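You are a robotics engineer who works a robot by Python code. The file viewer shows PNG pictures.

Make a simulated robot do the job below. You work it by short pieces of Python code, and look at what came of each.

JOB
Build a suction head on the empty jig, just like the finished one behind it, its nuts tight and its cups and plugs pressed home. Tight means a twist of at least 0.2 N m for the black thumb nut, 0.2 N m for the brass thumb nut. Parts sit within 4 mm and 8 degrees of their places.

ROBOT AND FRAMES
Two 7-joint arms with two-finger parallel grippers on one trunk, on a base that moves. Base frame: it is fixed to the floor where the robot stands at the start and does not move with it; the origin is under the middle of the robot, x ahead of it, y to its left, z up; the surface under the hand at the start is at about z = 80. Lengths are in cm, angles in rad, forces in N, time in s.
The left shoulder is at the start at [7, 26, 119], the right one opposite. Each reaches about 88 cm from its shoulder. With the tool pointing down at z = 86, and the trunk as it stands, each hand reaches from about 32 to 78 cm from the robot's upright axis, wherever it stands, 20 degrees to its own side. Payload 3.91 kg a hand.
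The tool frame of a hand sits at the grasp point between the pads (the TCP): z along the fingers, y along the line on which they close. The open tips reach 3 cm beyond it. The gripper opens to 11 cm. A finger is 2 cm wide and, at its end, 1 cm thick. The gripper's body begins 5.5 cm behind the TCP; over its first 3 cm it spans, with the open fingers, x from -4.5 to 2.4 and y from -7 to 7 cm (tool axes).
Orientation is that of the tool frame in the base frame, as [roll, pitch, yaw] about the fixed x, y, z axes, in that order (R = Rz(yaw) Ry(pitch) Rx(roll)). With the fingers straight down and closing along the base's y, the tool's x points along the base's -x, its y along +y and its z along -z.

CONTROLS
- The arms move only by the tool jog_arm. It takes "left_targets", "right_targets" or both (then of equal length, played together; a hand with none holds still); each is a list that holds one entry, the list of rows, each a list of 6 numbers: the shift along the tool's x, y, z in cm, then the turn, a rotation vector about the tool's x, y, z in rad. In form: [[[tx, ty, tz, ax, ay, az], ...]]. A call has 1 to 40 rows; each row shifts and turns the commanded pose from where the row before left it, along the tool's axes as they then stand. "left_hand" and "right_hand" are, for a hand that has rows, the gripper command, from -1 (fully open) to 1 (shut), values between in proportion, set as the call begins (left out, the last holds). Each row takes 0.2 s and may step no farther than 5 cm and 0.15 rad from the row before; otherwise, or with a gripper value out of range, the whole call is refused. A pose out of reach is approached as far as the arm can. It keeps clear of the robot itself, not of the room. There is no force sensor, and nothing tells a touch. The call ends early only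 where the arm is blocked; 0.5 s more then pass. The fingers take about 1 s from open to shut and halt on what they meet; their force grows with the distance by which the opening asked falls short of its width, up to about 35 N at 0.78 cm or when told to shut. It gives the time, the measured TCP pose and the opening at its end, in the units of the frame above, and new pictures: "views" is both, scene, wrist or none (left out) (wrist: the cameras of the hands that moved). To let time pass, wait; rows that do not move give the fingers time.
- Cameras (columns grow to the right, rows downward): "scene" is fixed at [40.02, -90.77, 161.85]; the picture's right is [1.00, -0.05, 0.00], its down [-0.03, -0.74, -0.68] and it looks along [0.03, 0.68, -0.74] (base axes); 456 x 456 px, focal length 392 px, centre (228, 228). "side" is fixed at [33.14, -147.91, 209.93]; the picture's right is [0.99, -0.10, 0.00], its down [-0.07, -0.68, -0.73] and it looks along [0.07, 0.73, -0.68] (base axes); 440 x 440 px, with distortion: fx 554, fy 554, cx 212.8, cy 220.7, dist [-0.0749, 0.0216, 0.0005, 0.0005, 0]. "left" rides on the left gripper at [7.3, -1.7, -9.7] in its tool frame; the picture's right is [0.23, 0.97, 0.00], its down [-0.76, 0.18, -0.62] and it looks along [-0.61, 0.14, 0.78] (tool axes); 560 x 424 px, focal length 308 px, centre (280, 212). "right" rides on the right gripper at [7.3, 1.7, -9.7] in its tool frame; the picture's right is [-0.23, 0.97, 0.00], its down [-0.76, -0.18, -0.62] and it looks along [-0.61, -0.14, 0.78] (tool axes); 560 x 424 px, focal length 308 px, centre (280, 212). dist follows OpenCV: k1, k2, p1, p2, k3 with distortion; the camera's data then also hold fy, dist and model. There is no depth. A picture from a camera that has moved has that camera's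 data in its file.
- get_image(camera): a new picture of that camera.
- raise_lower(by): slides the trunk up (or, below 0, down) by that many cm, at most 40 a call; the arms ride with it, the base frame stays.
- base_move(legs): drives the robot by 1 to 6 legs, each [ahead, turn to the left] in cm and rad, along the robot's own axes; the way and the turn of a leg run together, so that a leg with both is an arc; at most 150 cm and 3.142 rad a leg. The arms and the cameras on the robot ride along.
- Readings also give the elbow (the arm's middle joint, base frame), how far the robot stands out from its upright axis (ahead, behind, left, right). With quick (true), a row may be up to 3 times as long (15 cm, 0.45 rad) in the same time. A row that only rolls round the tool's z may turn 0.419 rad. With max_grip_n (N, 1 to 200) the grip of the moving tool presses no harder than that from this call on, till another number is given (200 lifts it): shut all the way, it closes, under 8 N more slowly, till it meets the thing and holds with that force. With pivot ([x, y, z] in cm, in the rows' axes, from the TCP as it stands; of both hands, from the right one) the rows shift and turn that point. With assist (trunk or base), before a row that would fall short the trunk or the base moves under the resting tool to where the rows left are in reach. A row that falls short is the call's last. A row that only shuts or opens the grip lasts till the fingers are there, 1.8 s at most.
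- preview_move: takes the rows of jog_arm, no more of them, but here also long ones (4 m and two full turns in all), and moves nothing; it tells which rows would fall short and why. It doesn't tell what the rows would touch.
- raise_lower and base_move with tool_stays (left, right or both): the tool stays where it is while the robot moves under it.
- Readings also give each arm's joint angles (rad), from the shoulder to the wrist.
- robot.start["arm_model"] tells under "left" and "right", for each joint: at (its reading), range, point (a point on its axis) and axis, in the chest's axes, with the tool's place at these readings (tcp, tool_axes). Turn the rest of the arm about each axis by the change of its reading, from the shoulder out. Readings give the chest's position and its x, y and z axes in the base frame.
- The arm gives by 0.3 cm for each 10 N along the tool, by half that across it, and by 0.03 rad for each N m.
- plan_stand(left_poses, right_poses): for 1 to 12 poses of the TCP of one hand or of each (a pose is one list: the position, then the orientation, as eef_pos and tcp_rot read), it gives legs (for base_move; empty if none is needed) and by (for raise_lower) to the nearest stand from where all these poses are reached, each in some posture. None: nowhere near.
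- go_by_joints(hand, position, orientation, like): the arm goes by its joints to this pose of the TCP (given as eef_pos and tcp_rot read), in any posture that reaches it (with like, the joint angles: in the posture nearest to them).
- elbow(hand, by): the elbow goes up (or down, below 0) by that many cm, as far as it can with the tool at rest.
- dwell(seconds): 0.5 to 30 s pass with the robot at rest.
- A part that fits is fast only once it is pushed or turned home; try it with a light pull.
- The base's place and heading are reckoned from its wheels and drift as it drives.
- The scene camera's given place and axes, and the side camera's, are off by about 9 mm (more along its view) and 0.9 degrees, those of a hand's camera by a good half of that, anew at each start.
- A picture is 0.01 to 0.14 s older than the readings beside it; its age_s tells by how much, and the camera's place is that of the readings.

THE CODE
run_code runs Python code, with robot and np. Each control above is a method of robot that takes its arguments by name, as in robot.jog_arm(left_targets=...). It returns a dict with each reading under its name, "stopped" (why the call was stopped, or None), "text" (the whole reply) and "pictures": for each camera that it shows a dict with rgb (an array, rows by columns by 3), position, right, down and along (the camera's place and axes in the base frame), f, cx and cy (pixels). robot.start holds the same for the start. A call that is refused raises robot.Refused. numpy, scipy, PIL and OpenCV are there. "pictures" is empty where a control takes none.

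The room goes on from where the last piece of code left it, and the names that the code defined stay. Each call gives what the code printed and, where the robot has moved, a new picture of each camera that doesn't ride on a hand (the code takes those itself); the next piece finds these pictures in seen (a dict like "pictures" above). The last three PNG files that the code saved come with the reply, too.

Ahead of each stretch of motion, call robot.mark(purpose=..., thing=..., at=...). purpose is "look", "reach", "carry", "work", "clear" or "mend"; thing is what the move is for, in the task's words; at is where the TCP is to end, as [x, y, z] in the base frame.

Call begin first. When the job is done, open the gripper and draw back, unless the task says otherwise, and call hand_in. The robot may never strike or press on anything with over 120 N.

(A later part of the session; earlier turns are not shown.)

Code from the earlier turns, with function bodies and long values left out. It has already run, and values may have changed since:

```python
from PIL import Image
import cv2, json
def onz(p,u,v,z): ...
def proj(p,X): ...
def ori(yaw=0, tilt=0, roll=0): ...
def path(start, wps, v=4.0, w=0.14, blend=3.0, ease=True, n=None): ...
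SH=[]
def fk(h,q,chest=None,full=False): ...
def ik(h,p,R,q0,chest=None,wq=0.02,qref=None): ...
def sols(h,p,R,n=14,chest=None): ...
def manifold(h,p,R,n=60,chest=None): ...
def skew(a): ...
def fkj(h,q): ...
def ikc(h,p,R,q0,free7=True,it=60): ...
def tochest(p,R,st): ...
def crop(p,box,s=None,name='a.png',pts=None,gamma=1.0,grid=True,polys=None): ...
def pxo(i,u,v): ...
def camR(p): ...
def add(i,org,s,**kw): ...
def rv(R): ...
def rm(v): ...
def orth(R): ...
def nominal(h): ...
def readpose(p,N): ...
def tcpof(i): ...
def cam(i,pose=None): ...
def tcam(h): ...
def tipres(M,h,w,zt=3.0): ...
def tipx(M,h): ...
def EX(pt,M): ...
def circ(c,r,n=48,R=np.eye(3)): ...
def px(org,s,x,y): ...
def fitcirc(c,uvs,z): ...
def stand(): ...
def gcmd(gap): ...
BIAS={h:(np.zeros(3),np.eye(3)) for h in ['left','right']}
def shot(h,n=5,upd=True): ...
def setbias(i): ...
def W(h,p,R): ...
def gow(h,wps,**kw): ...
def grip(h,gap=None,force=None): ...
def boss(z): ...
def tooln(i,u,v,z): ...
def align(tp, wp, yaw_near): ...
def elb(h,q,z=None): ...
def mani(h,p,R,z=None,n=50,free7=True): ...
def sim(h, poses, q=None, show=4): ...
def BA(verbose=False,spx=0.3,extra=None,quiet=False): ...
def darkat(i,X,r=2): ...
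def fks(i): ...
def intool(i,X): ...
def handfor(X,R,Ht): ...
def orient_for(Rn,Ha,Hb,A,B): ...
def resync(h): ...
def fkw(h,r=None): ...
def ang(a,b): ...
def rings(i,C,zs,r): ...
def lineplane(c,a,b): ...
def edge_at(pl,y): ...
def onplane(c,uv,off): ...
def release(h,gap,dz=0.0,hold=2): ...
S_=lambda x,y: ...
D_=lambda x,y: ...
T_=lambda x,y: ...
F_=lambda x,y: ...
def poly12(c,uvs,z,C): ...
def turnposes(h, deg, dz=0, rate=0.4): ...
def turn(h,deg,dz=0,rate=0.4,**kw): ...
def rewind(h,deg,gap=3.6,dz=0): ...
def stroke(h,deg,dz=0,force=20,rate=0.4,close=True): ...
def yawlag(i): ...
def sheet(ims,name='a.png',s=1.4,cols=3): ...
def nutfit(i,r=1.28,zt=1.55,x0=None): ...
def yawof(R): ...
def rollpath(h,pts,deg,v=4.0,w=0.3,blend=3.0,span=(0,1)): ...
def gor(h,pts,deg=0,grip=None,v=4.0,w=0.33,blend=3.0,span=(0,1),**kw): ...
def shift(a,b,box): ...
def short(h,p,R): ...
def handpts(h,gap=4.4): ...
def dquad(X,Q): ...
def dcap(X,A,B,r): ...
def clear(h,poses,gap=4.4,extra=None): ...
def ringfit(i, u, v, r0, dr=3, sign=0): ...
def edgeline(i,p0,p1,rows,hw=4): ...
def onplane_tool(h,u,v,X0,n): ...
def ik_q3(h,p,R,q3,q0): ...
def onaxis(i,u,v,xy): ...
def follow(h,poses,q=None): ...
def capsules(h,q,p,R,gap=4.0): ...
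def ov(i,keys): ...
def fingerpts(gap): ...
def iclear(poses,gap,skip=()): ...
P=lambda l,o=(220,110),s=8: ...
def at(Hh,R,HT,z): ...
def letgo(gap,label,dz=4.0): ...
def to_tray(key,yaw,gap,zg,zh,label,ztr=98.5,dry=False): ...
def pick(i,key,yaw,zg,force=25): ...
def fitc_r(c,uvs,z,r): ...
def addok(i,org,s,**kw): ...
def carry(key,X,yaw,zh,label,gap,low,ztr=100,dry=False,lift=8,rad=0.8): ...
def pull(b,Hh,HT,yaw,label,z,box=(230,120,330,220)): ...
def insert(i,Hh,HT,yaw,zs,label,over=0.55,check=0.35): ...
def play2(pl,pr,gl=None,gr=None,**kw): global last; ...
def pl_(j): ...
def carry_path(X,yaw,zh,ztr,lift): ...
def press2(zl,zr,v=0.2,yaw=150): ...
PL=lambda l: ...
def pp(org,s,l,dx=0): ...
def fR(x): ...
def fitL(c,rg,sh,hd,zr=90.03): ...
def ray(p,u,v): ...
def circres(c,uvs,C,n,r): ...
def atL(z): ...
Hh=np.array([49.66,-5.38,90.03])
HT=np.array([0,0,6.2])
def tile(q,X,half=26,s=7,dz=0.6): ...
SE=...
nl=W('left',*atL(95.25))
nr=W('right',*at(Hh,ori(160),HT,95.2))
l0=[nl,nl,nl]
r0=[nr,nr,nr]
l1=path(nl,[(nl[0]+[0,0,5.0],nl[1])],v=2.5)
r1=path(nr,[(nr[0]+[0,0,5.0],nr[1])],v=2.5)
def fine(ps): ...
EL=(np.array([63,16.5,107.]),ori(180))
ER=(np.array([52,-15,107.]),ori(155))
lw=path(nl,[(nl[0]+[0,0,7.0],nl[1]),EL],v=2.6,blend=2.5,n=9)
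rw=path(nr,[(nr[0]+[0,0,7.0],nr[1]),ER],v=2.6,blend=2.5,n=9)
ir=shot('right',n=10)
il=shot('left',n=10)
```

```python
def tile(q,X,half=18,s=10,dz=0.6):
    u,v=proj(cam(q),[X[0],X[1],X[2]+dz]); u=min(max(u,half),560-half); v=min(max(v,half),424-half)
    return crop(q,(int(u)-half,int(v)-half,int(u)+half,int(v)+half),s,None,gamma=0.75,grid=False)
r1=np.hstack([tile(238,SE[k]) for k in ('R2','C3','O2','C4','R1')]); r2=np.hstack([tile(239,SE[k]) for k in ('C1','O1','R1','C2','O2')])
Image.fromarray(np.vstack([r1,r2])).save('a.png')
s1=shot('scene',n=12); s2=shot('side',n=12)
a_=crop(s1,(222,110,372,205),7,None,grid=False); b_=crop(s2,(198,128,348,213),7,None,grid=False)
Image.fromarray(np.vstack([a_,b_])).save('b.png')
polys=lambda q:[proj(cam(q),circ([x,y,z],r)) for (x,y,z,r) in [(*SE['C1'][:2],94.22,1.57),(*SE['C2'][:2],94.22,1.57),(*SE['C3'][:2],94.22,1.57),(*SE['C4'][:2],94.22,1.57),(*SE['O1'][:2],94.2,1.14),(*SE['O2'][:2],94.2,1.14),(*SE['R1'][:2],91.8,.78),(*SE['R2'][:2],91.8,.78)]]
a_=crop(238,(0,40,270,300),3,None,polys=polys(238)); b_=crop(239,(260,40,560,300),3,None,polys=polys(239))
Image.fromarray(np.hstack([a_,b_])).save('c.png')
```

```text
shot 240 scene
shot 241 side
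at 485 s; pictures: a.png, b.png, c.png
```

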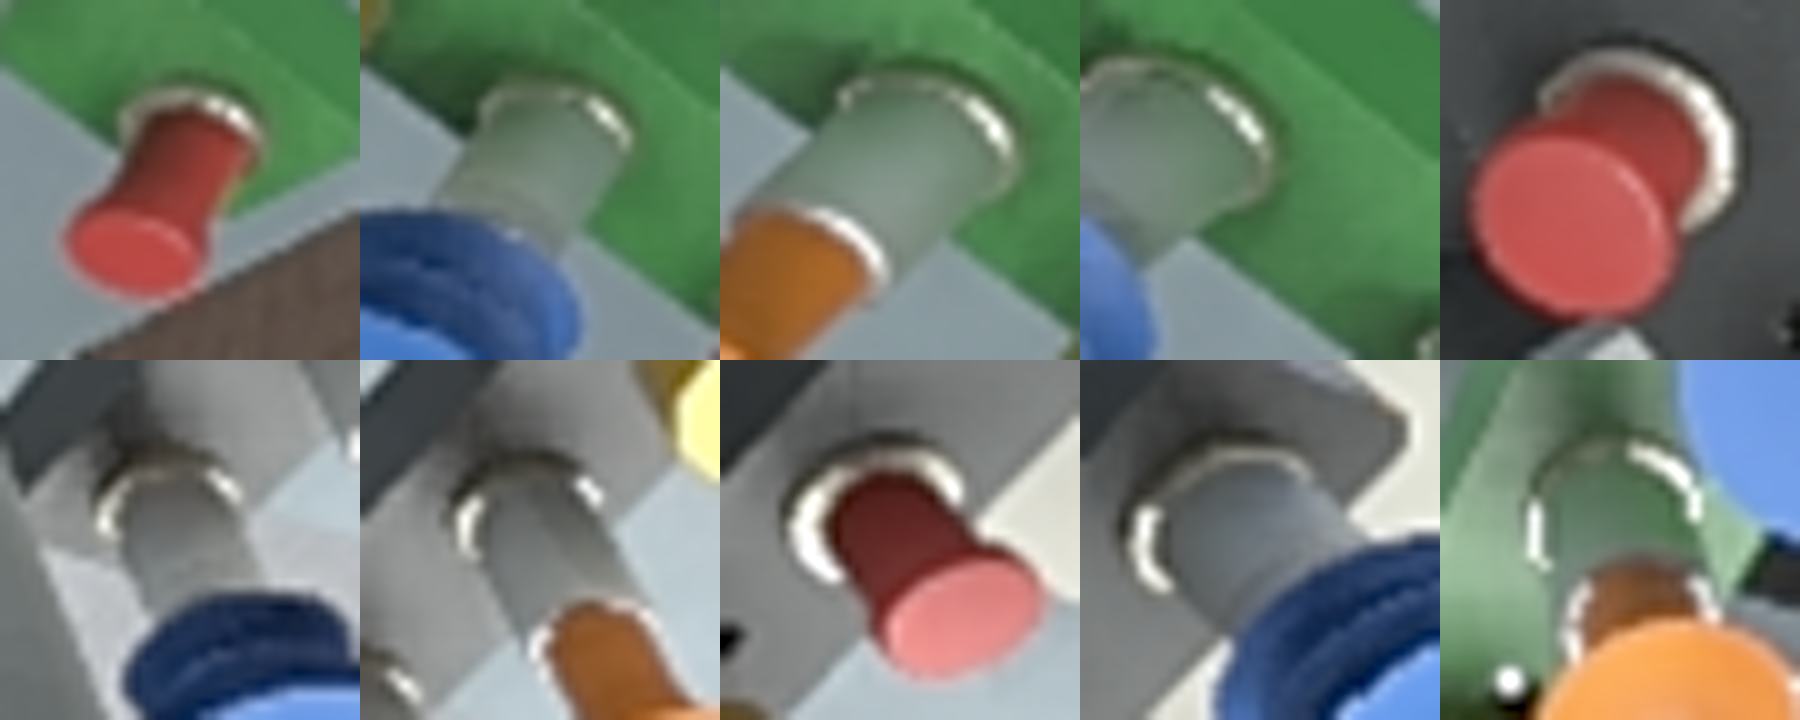

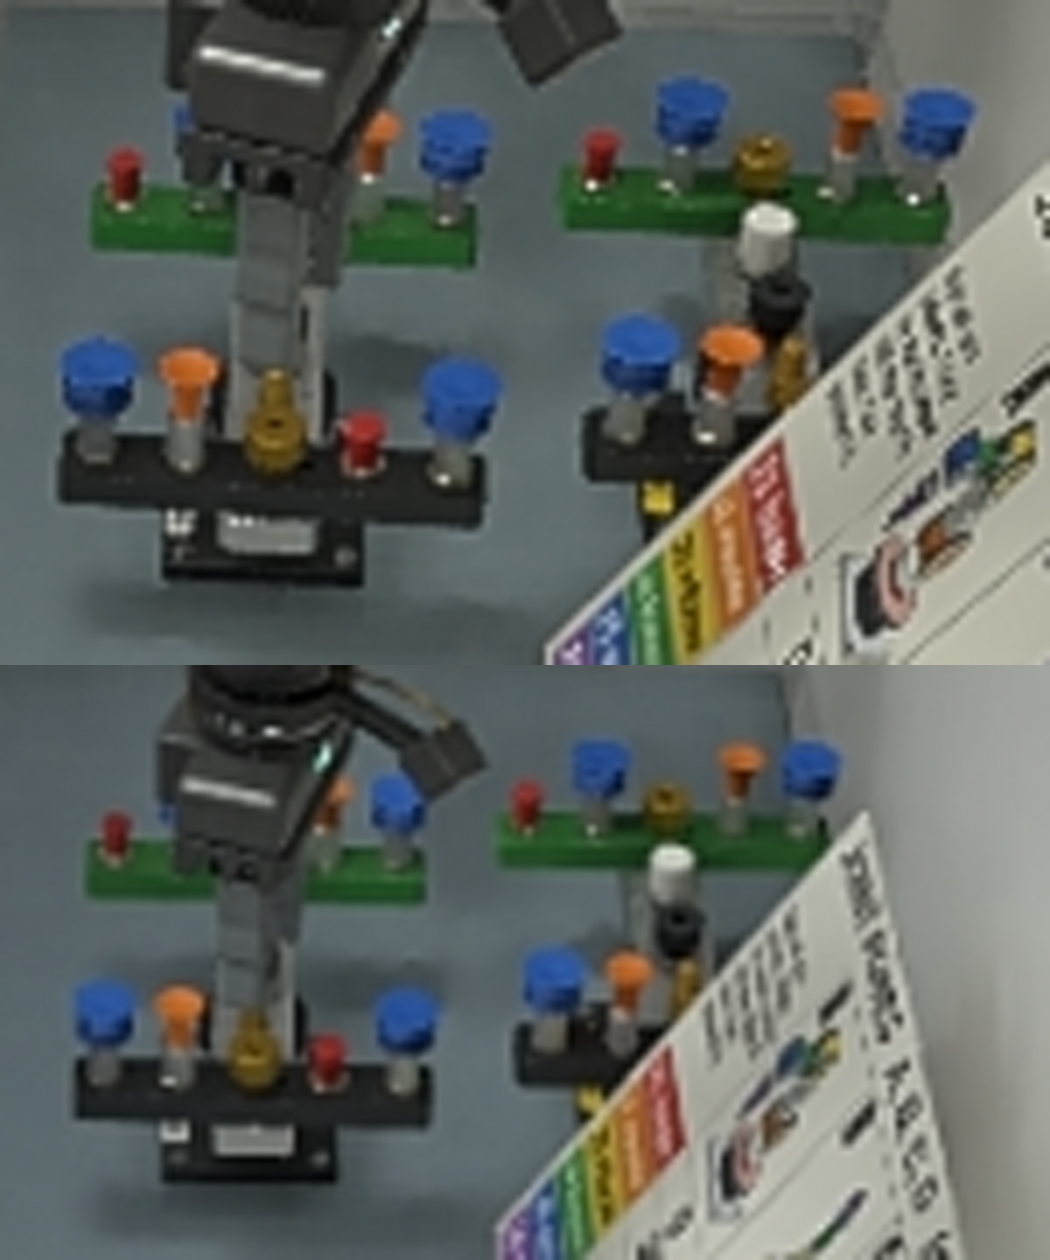

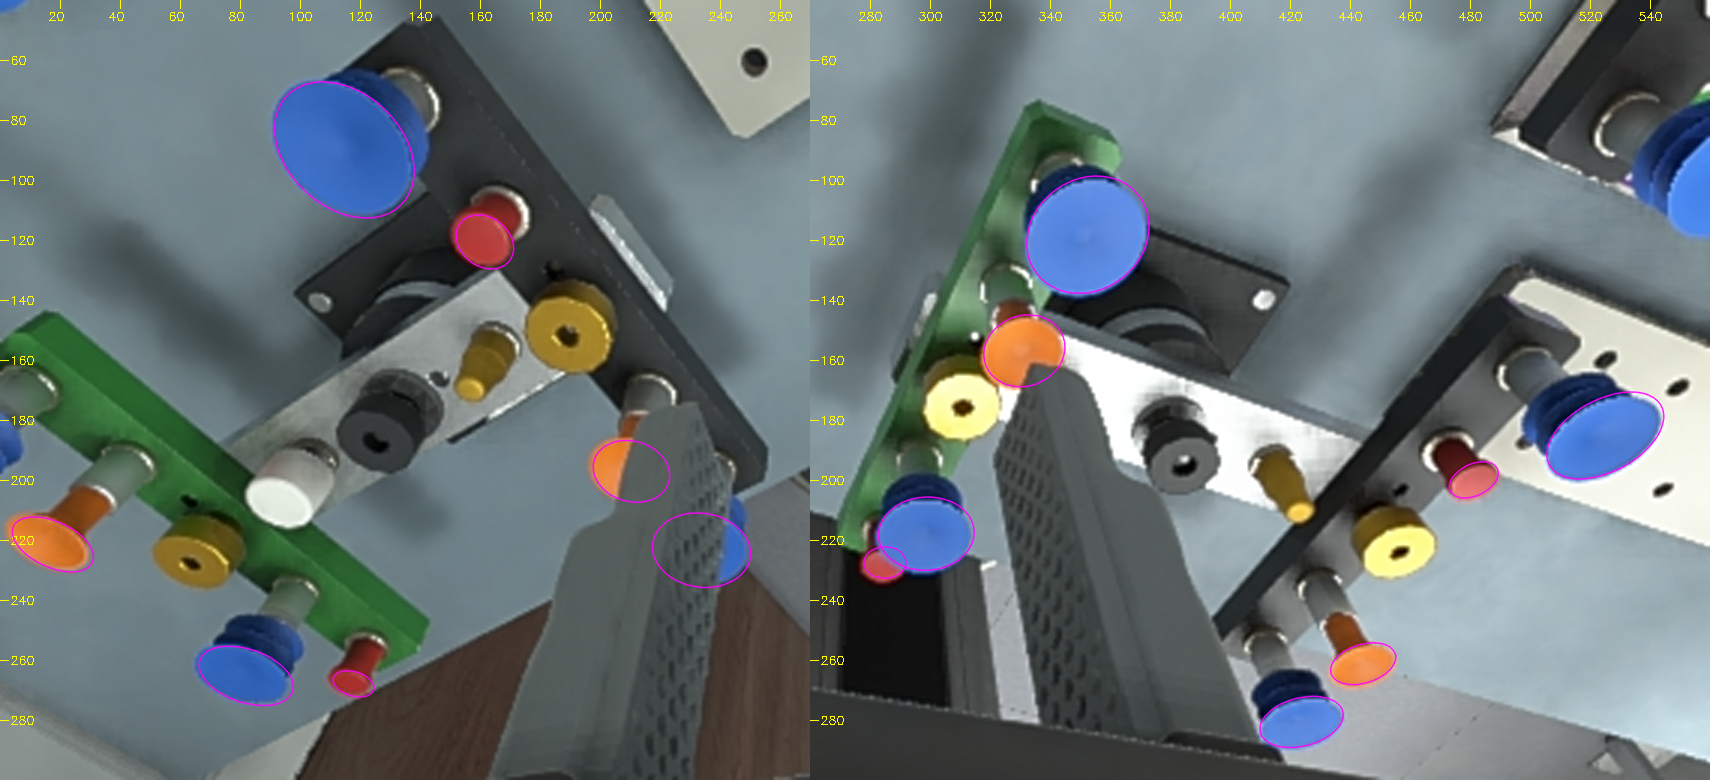

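```python
M1=onz(cam(239),533,82,90.03); print(M1); d=np.array([0.99,-0.137,0])
M3=M1+d*10.8+[0,0,1.5]; M4=M1+d*14.4+[0,0,3]
good=[]
for q,s_ in enumerate(SH):
    if s_['cam'] not in('left','right'): continue
    try: c=cam(q)
    except Exception: continue
    if (M3-c['position'])@c['along']<3: continue
    a=proj(c,M3); b=proj(c,M4)
    if all(5<p[0]<555 and 5<p[1]<300 for p in (a,b)): good.append((q,s_['cam'],a.round(),b.round(),round(float(np.linalg.norm(M3-c['position'])))))
for g in good: print(g)
if good:
    sel=sorted(good,key=lambda g:g[4])[:4]
    ims=[cv2.resize(crop(g[0],(0,0,560,424),2,None,pts=[g[2],g[3]],grid=False),(840,636)) for g in sel]
    while len(ims)<4: ims.append(ims[-1]*0)
    Image.fromarray(np.vstack([np.hstack(ims[:2]),np.hstack(ims[2:])])).save('a.png')
```

```text
[67.85 -4.42 90.03]
(4, 'left', array([152., 227.]), array([145., 244.]), 64)
(5, 'right', array([477., 241.]), array([472., 264.]), 58)
(6, 'left', array([101., 245.]), array([ 92., 273.]), 36)
at 485 s; pictures: a.png
```

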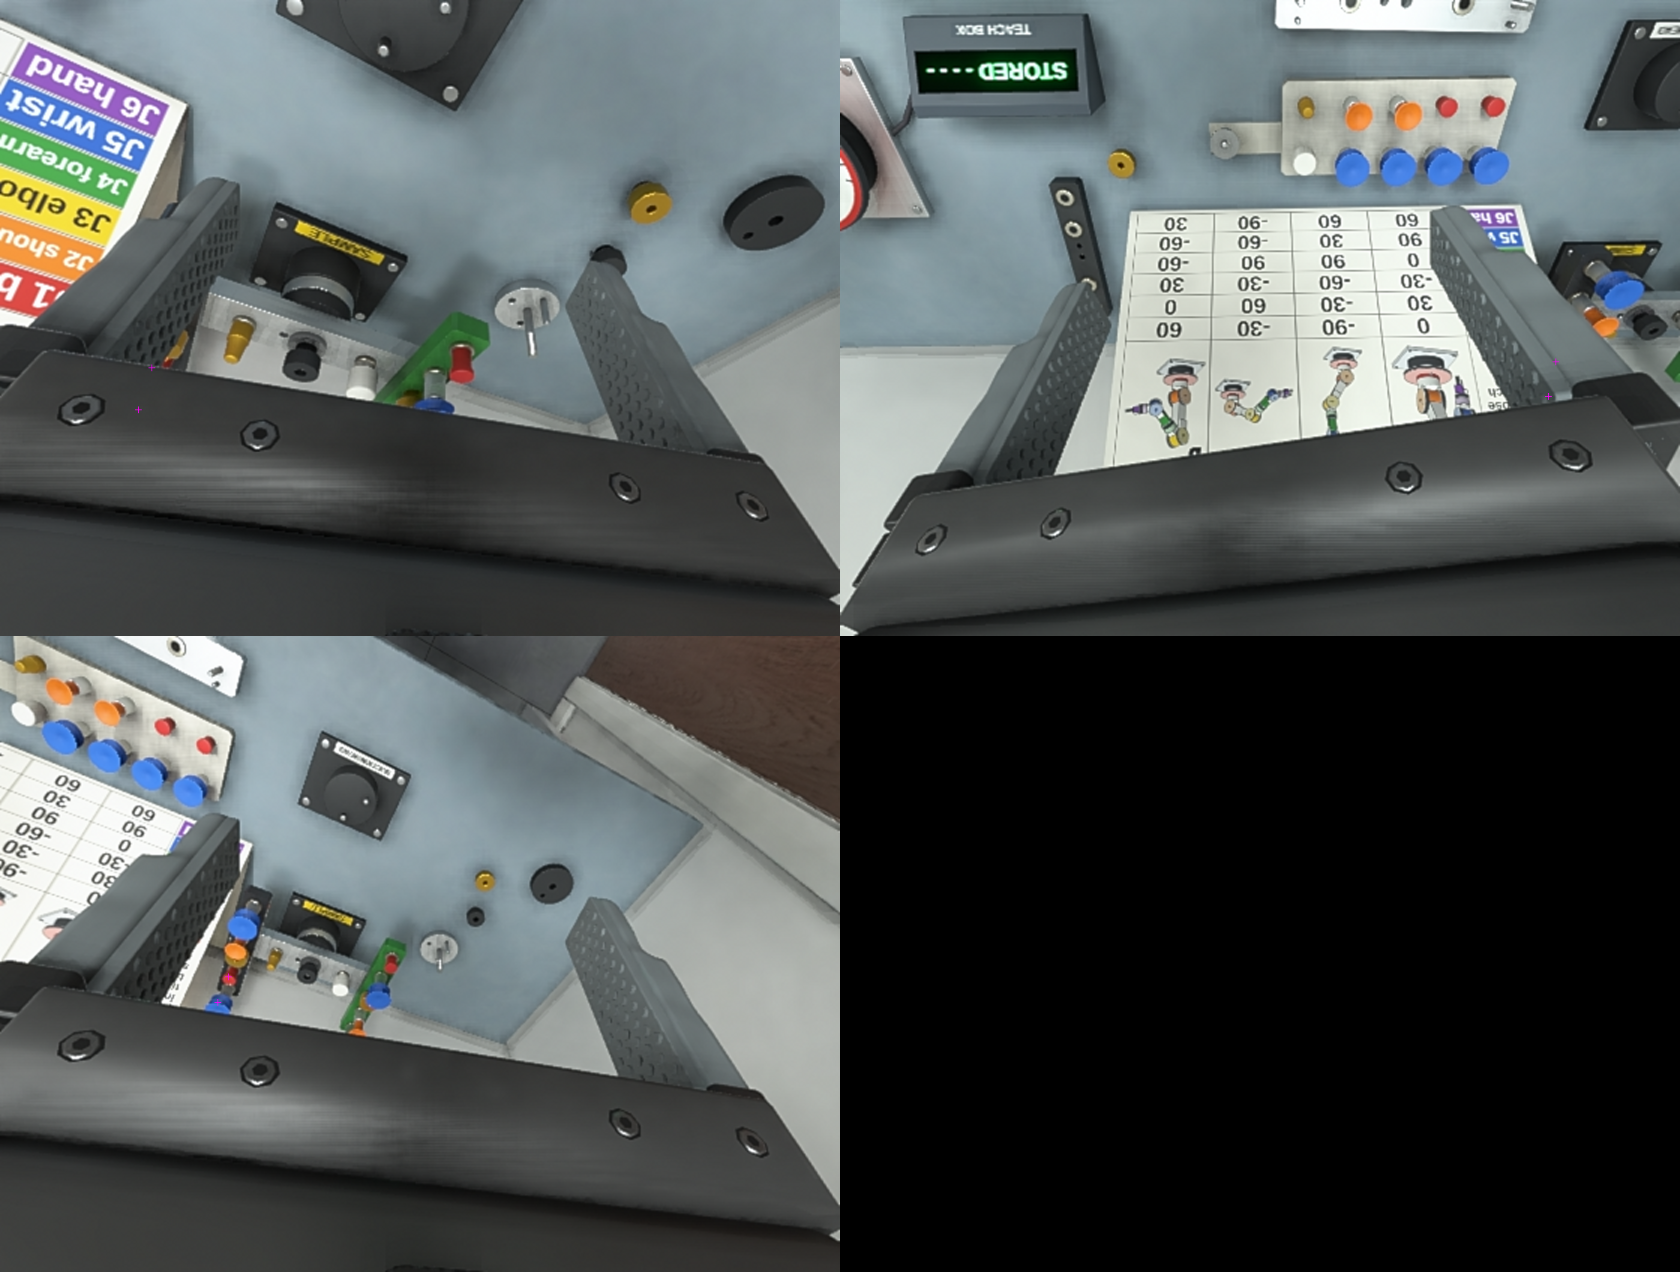

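Request:
hand_in()

```text
Handed in.
```

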